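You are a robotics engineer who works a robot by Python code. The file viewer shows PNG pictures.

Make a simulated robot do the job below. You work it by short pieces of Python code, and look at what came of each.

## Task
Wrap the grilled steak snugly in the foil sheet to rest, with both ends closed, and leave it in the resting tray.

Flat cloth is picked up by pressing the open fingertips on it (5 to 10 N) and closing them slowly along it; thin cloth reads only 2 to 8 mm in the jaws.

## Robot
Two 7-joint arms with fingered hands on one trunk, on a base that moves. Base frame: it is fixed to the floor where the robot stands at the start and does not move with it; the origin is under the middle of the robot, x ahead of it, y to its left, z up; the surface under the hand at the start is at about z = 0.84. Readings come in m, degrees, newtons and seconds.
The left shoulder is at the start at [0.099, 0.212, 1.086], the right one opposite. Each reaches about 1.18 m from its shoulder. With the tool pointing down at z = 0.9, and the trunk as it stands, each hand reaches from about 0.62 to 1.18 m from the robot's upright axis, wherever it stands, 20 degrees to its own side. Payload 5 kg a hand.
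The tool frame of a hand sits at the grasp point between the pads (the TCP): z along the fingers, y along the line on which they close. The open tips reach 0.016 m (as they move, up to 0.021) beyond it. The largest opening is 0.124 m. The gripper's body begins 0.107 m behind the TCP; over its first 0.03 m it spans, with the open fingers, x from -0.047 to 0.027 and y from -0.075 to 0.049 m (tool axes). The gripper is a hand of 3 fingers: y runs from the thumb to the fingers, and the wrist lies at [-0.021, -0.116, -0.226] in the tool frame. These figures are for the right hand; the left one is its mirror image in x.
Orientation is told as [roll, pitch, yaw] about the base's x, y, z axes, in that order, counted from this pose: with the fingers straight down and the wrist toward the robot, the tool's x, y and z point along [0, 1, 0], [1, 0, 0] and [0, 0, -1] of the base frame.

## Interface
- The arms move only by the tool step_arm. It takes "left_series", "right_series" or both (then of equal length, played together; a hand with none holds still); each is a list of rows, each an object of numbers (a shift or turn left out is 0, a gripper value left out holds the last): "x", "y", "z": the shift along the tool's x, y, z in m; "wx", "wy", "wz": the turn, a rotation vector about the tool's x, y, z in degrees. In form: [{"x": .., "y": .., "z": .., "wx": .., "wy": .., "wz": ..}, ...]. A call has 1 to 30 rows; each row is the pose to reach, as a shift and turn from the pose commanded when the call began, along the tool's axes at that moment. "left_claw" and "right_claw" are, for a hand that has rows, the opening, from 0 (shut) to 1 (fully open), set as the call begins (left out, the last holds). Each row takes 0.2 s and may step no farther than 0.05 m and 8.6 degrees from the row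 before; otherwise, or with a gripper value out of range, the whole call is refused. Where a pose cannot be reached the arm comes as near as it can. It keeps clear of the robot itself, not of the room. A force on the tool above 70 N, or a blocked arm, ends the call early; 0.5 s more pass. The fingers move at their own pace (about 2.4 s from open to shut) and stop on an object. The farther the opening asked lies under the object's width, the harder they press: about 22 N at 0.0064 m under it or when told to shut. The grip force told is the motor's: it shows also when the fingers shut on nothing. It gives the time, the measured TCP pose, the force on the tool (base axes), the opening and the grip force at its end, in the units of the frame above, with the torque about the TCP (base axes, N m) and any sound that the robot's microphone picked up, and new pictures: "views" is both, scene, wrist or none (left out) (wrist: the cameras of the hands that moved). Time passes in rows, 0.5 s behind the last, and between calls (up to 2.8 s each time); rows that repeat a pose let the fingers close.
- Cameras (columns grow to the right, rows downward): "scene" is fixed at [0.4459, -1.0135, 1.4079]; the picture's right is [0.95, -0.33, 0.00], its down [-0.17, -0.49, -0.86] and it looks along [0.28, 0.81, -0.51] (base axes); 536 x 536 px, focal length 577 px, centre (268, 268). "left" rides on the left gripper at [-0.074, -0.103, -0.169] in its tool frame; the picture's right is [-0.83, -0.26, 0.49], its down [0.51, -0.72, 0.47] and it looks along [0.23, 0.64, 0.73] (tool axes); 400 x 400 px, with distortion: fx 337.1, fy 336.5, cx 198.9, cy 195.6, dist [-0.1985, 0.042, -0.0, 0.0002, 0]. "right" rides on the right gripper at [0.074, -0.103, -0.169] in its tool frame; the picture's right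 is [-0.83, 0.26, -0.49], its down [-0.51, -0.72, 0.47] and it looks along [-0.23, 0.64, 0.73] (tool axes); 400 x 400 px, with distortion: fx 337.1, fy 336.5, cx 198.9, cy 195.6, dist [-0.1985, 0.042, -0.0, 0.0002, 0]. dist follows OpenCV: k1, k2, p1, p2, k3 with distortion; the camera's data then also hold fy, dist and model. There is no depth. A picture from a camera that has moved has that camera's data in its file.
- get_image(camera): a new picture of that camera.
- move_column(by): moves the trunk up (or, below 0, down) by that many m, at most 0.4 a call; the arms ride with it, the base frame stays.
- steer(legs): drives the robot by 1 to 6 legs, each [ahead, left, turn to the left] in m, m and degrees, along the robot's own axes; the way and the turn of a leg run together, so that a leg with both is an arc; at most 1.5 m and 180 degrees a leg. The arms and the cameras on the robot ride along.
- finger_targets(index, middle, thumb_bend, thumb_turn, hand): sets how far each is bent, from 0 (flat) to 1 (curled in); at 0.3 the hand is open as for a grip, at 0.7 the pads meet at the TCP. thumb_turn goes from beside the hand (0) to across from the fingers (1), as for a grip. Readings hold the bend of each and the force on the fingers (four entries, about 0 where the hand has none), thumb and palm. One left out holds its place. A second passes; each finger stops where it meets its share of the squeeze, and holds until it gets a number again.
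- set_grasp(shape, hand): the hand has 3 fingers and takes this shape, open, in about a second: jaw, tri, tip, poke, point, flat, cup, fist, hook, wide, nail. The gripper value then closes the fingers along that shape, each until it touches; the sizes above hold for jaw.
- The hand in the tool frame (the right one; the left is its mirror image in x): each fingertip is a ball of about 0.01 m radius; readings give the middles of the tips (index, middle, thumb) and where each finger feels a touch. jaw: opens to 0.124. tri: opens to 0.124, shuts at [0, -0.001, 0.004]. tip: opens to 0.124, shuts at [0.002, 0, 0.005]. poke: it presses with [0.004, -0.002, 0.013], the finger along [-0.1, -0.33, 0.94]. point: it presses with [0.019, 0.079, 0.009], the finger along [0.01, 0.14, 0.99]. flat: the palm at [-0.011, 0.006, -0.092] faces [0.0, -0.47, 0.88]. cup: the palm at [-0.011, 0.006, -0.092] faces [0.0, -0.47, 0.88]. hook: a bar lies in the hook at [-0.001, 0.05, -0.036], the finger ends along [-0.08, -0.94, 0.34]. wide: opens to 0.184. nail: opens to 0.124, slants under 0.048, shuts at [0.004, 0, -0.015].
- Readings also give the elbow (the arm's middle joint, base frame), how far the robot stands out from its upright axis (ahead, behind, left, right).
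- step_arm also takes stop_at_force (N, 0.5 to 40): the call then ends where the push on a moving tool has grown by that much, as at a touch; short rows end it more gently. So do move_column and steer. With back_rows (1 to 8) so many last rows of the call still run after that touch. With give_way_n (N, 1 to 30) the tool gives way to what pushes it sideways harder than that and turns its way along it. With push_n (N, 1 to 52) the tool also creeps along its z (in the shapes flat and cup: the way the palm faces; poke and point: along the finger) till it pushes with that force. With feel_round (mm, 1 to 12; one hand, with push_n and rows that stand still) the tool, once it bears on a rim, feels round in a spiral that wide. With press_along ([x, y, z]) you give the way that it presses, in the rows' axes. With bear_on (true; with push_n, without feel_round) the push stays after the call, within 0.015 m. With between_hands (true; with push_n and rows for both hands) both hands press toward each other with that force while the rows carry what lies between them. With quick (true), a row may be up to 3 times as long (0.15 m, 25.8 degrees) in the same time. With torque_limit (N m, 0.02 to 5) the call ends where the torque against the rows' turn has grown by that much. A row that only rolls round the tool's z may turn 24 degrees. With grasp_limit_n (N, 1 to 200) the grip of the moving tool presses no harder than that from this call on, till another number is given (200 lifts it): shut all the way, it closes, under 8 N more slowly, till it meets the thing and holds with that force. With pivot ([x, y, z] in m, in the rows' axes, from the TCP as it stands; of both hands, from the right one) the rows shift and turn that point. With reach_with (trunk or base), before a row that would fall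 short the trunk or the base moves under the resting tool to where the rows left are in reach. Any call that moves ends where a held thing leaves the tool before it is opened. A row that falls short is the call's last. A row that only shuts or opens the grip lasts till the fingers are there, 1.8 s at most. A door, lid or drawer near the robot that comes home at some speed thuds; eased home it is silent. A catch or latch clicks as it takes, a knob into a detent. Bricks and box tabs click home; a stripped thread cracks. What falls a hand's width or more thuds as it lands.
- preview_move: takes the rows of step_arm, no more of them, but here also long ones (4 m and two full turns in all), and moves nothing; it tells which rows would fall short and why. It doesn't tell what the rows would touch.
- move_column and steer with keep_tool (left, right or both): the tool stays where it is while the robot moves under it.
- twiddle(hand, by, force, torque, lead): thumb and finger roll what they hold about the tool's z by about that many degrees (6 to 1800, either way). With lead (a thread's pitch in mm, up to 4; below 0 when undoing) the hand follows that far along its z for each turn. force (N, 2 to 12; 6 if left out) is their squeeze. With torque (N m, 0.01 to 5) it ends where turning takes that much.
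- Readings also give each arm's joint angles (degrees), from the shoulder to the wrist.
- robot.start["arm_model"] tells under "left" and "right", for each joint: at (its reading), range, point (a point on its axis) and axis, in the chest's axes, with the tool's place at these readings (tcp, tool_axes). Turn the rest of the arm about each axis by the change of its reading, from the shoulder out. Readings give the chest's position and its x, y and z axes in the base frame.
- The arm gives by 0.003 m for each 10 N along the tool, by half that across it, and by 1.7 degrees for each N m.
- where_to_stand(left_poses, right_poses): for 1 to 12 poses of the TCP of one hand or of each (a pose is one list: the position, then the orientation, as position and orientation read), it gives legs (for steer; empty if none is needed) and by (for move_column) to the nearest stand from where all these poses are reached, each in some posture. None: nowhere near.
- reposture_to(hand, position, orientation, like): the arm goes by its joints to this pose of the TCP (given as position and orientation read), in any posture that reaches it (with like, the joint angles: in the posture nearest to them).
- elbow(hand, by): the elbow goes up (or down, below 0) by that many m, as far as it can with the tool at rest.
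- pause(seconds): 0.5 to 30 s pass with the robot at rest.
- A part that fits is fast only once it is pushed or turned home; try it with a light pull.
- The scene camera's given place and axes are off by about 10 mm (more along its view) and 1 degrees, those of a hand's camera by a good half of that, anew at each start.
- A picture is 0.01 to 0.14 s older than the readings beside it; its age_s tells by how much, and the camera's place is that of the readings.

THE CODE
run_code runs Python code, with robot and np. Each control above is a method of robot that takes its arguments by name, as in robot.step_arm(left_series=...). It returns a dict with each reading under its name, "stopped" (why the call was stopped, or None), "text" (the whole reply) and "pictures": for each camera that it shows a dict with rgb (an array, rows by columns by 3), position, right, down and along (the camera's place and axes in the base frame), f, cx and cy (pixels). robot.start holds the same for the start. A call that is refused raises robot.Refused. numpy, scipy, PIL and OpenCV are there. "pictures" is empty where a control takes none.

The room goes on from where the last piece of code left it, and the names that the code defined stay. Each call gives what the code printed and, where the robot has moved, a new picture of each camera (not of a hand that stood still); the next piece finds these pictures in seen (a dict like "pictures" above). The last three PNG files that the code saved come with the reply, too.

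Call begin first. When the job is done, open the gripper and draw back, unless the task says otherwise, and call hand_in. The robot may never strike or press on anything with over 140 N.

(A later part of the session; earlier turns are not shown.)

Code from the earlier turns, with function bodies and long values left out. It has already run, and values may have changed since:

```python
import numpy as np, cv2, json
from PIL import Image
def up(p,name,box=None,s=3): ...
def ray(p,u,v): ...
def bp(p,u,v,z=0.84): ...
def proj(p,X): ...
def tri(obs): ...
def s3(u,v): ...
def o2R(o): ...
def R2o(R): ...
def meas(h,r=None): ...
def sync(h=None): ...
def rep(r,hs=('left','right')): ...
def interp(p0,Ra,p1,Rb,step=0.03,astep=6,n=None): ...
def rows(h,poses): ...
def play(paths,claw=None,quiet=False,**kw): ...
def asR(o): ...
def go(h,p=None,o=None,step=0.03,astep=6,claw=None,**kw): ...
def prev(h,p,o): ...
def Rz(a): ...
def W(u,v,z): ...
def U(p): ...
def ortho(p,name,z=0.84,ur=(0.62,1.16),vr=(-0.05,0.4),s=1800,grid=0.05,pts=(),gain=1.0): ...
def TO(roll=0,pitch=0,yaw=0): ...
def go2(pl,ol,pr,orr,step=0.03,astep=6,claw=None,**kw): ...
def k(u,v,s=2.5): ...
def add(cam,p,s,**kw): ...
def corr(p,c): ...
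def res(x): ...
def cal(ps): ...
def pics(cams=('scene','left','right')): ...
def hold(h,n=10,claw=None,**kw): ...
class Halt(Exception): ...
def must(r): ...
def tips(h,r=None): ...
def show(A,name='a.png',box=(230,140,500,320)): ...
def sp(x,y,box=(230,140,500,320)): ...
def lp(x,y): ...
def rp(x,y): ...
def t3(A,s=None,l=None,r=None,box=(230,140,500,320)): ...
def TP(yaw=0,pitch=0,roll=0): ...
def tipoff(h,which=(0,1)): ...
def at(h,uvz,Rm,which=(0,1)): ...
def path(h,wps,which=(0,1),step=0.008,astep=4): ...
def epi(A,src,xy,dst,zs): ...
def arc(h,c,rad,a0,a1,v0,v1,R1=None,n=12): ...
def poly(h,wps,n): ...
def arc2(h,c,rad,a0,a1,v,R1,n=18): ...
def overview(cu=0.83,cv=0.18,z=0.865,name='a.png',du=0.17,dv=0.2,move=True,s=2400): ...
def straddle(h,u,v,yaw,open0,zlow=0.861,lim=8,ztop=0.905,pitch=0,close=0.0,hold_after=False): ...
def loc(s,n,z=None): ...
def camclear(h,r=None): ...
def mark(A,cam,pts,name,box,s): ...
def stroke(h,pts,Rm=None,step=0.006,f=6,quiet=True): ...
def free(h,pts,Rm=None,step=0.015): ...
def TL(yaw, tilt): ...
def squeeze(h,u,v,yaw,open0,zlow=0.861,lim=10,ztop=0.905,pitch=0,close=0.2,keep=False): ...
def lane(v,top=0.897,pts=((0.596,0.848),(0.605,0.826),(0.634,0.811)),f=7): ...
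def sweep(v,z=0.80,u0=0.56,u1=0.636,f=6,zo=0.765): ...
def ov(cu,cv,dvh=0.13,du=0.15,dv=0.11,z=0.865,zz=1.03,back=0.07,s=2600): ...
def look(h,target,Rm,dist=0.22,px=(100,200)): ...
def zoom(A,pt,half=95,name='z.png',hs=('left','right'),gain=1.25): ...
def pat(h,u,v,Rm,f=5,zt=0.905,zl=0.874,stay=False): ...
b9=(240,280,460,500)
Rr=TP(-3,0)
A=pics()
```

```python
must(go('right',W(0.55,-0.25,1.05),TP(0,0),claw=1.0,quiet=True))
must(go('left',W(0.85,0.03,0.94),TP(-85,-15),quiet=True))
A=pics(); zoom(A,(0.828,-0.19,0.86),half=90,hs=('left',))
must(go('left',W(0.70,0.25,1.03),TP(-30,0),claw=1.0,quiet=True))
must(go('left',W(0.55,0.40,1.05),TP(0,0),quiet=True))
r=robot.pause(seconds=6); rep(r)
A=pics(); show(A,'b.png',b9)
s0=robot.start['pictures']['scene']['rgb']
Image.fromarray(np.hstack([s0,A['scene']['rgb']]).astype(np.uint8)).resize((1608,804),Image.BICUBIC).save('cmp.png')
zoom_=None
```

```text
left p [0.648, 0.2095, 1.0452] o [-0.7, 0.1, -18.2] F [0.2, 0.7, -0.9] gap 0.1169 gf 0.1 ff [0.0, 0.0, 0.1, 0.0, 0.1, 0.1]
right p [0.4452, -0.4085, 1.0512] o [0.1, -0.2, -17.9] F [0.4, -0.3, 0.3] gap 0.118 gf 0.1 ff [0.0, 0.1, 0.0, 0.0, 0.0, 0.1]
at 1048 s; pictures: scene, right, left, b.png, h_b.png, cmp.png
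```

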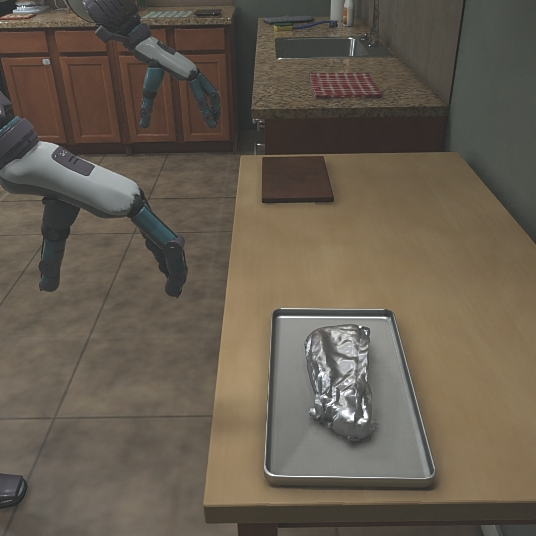

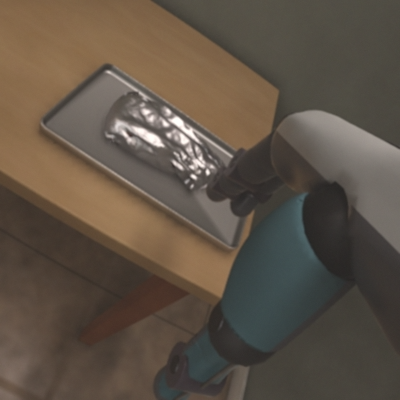

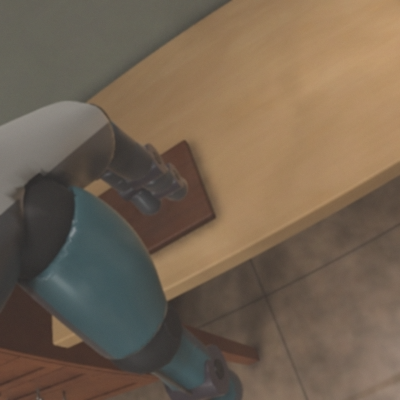

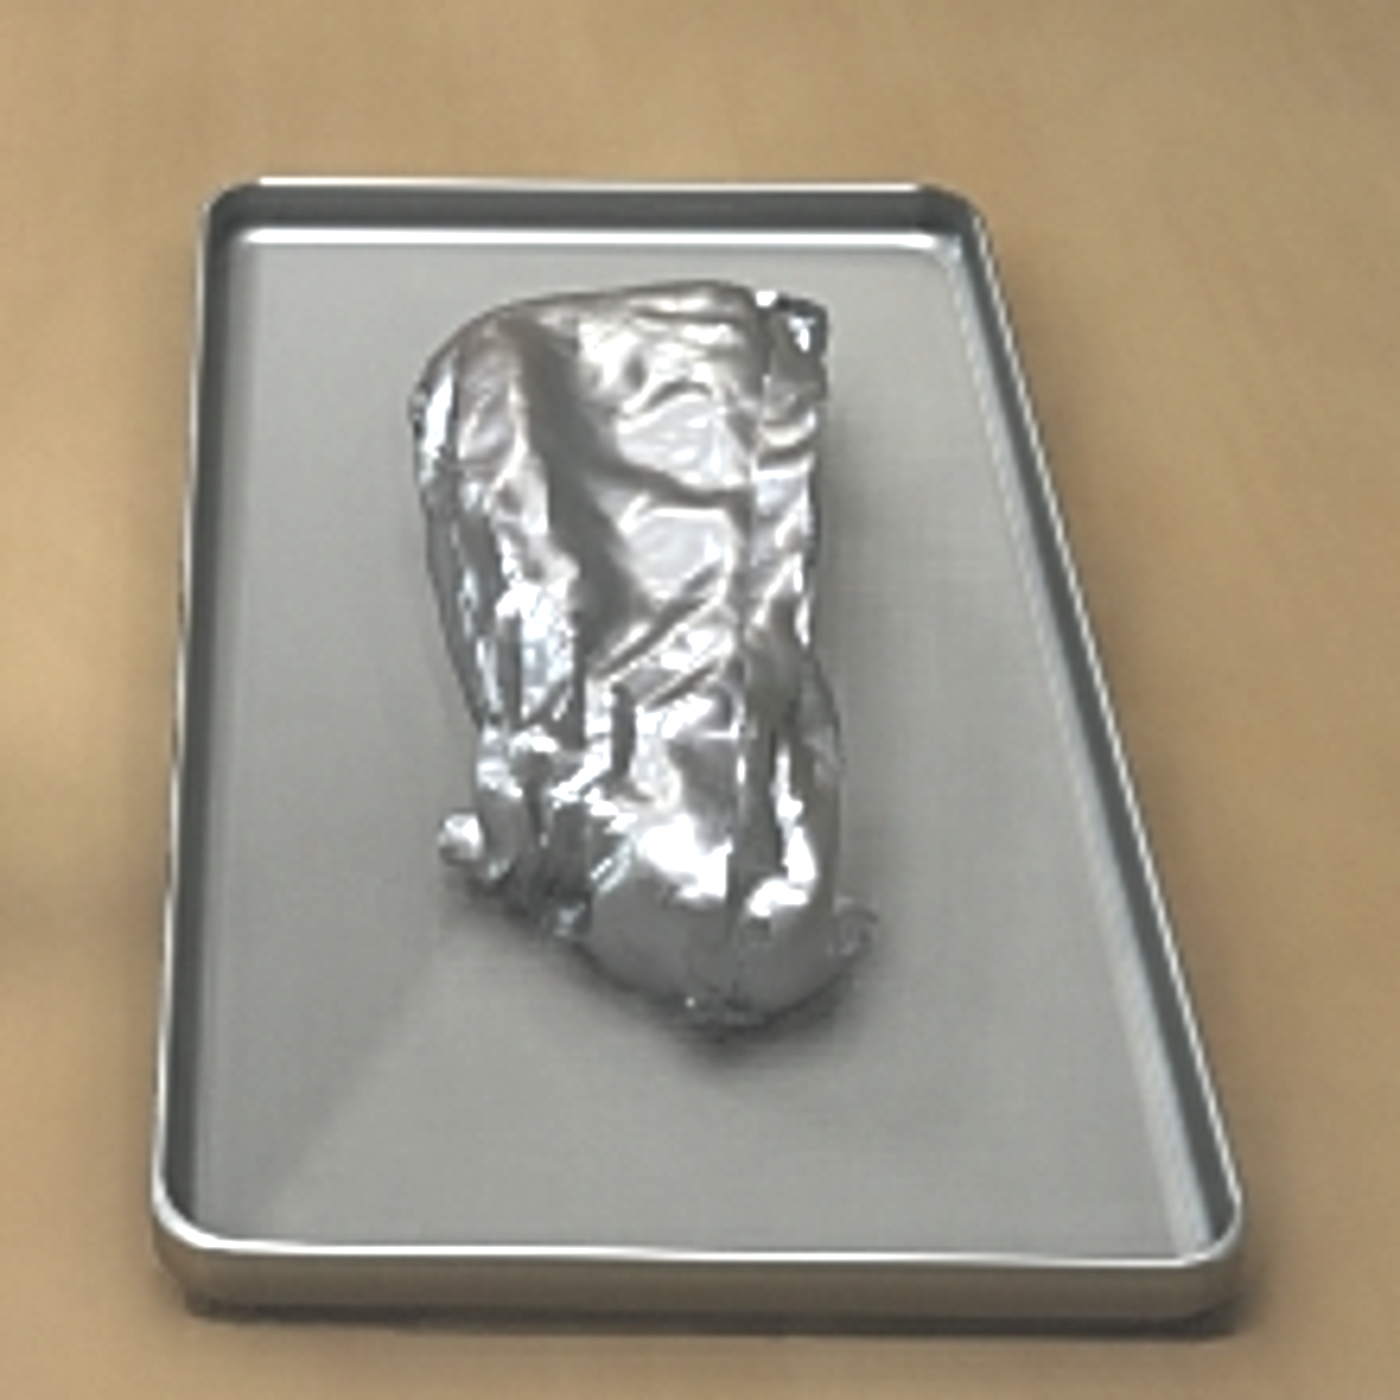

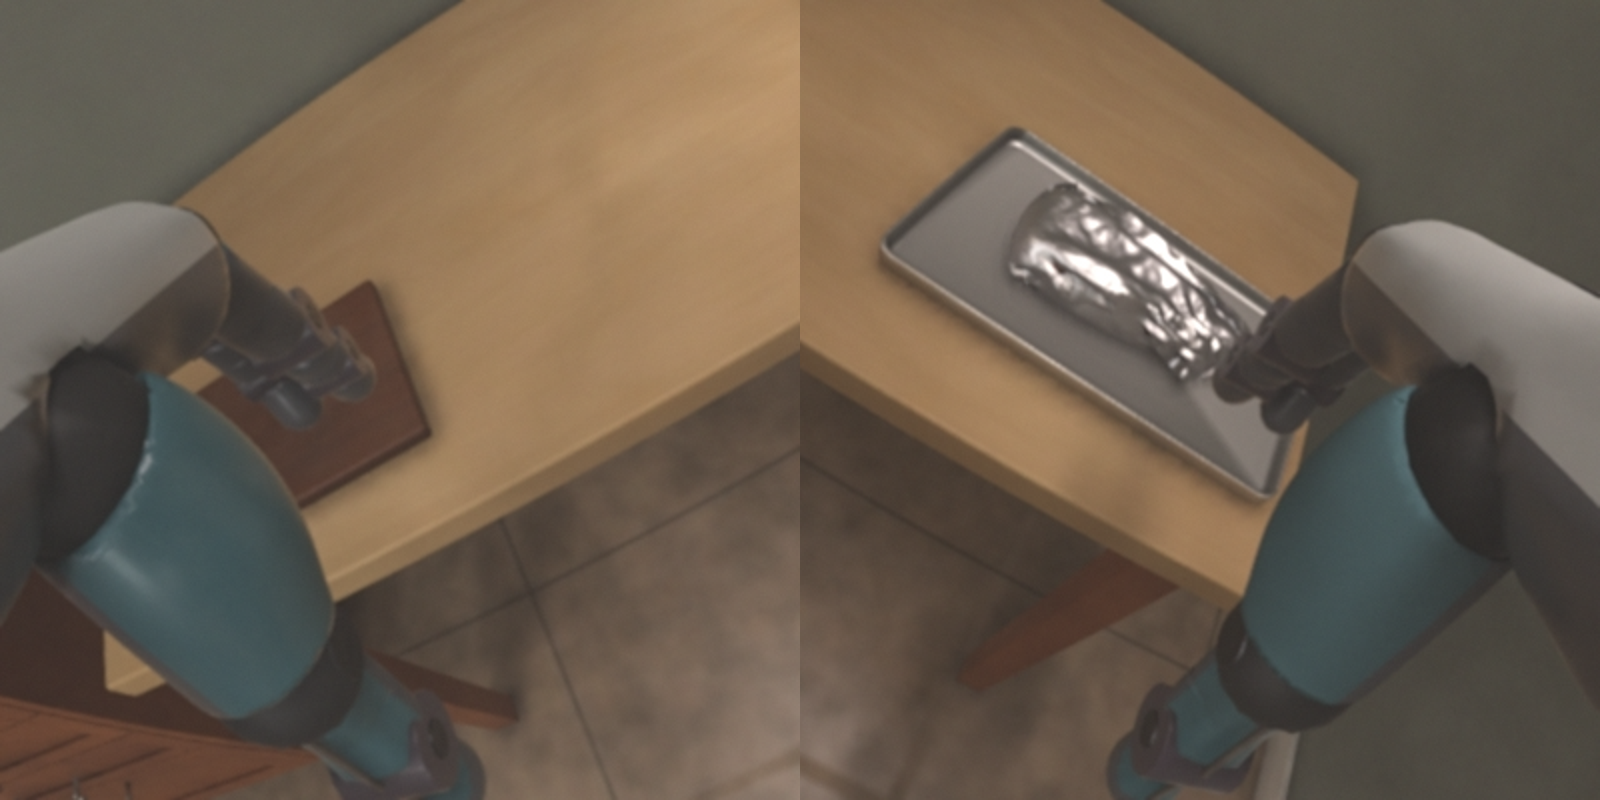

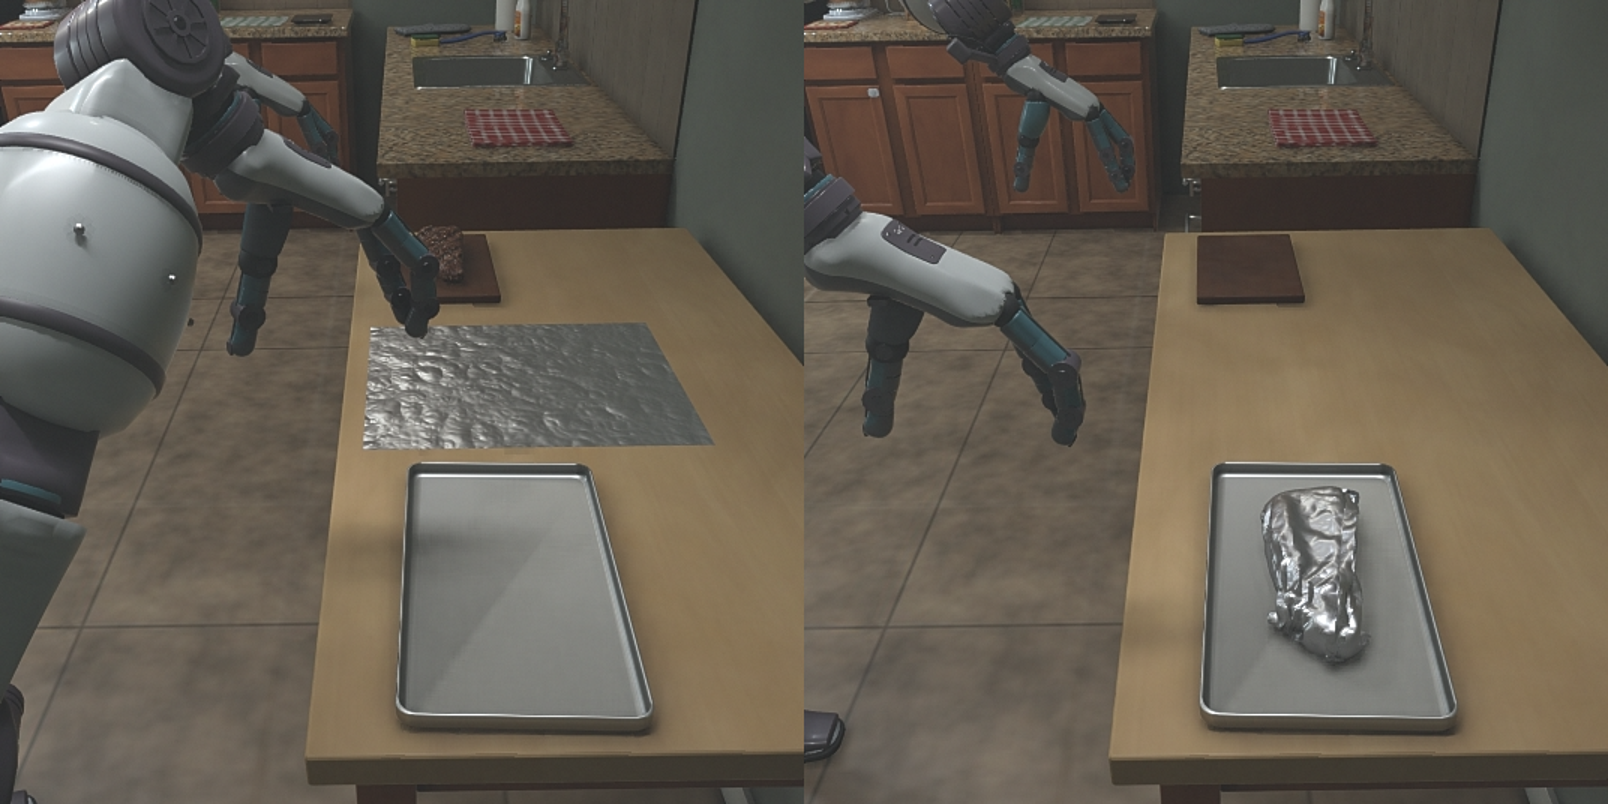

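```python
Image.open('z.png').copy().save('end.png')
```

```text
at 1048 s; pictures: end.png
```

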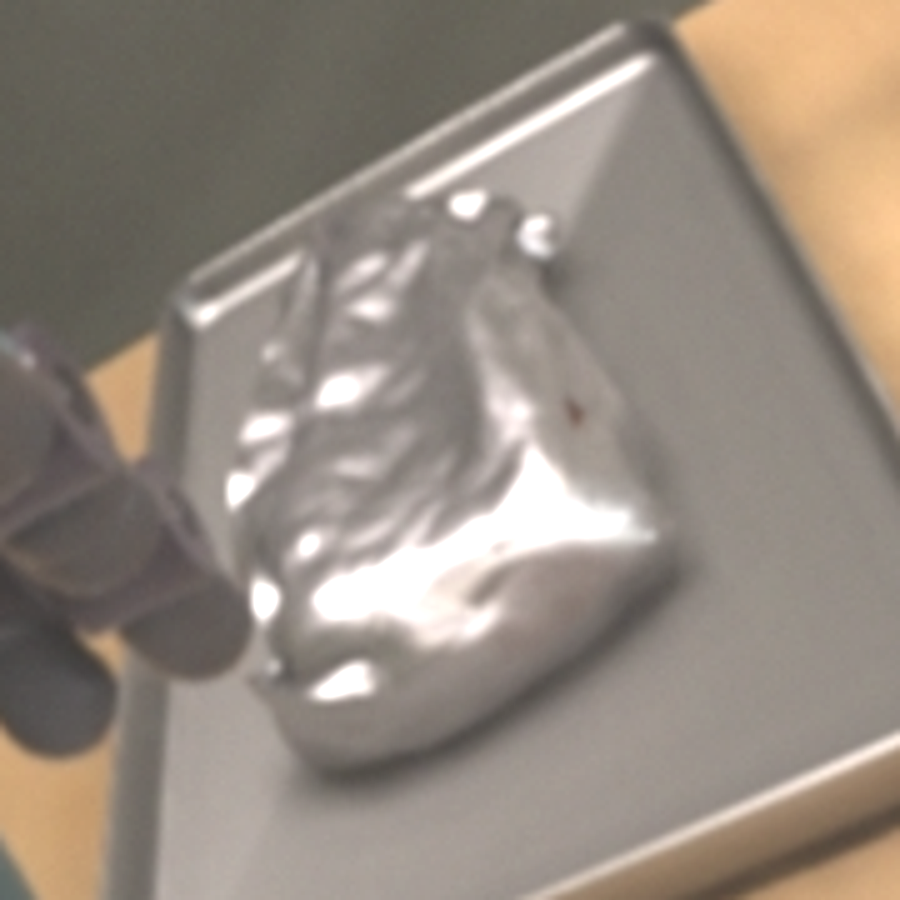

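Request:
hand_in()

```text
Handed in.
```

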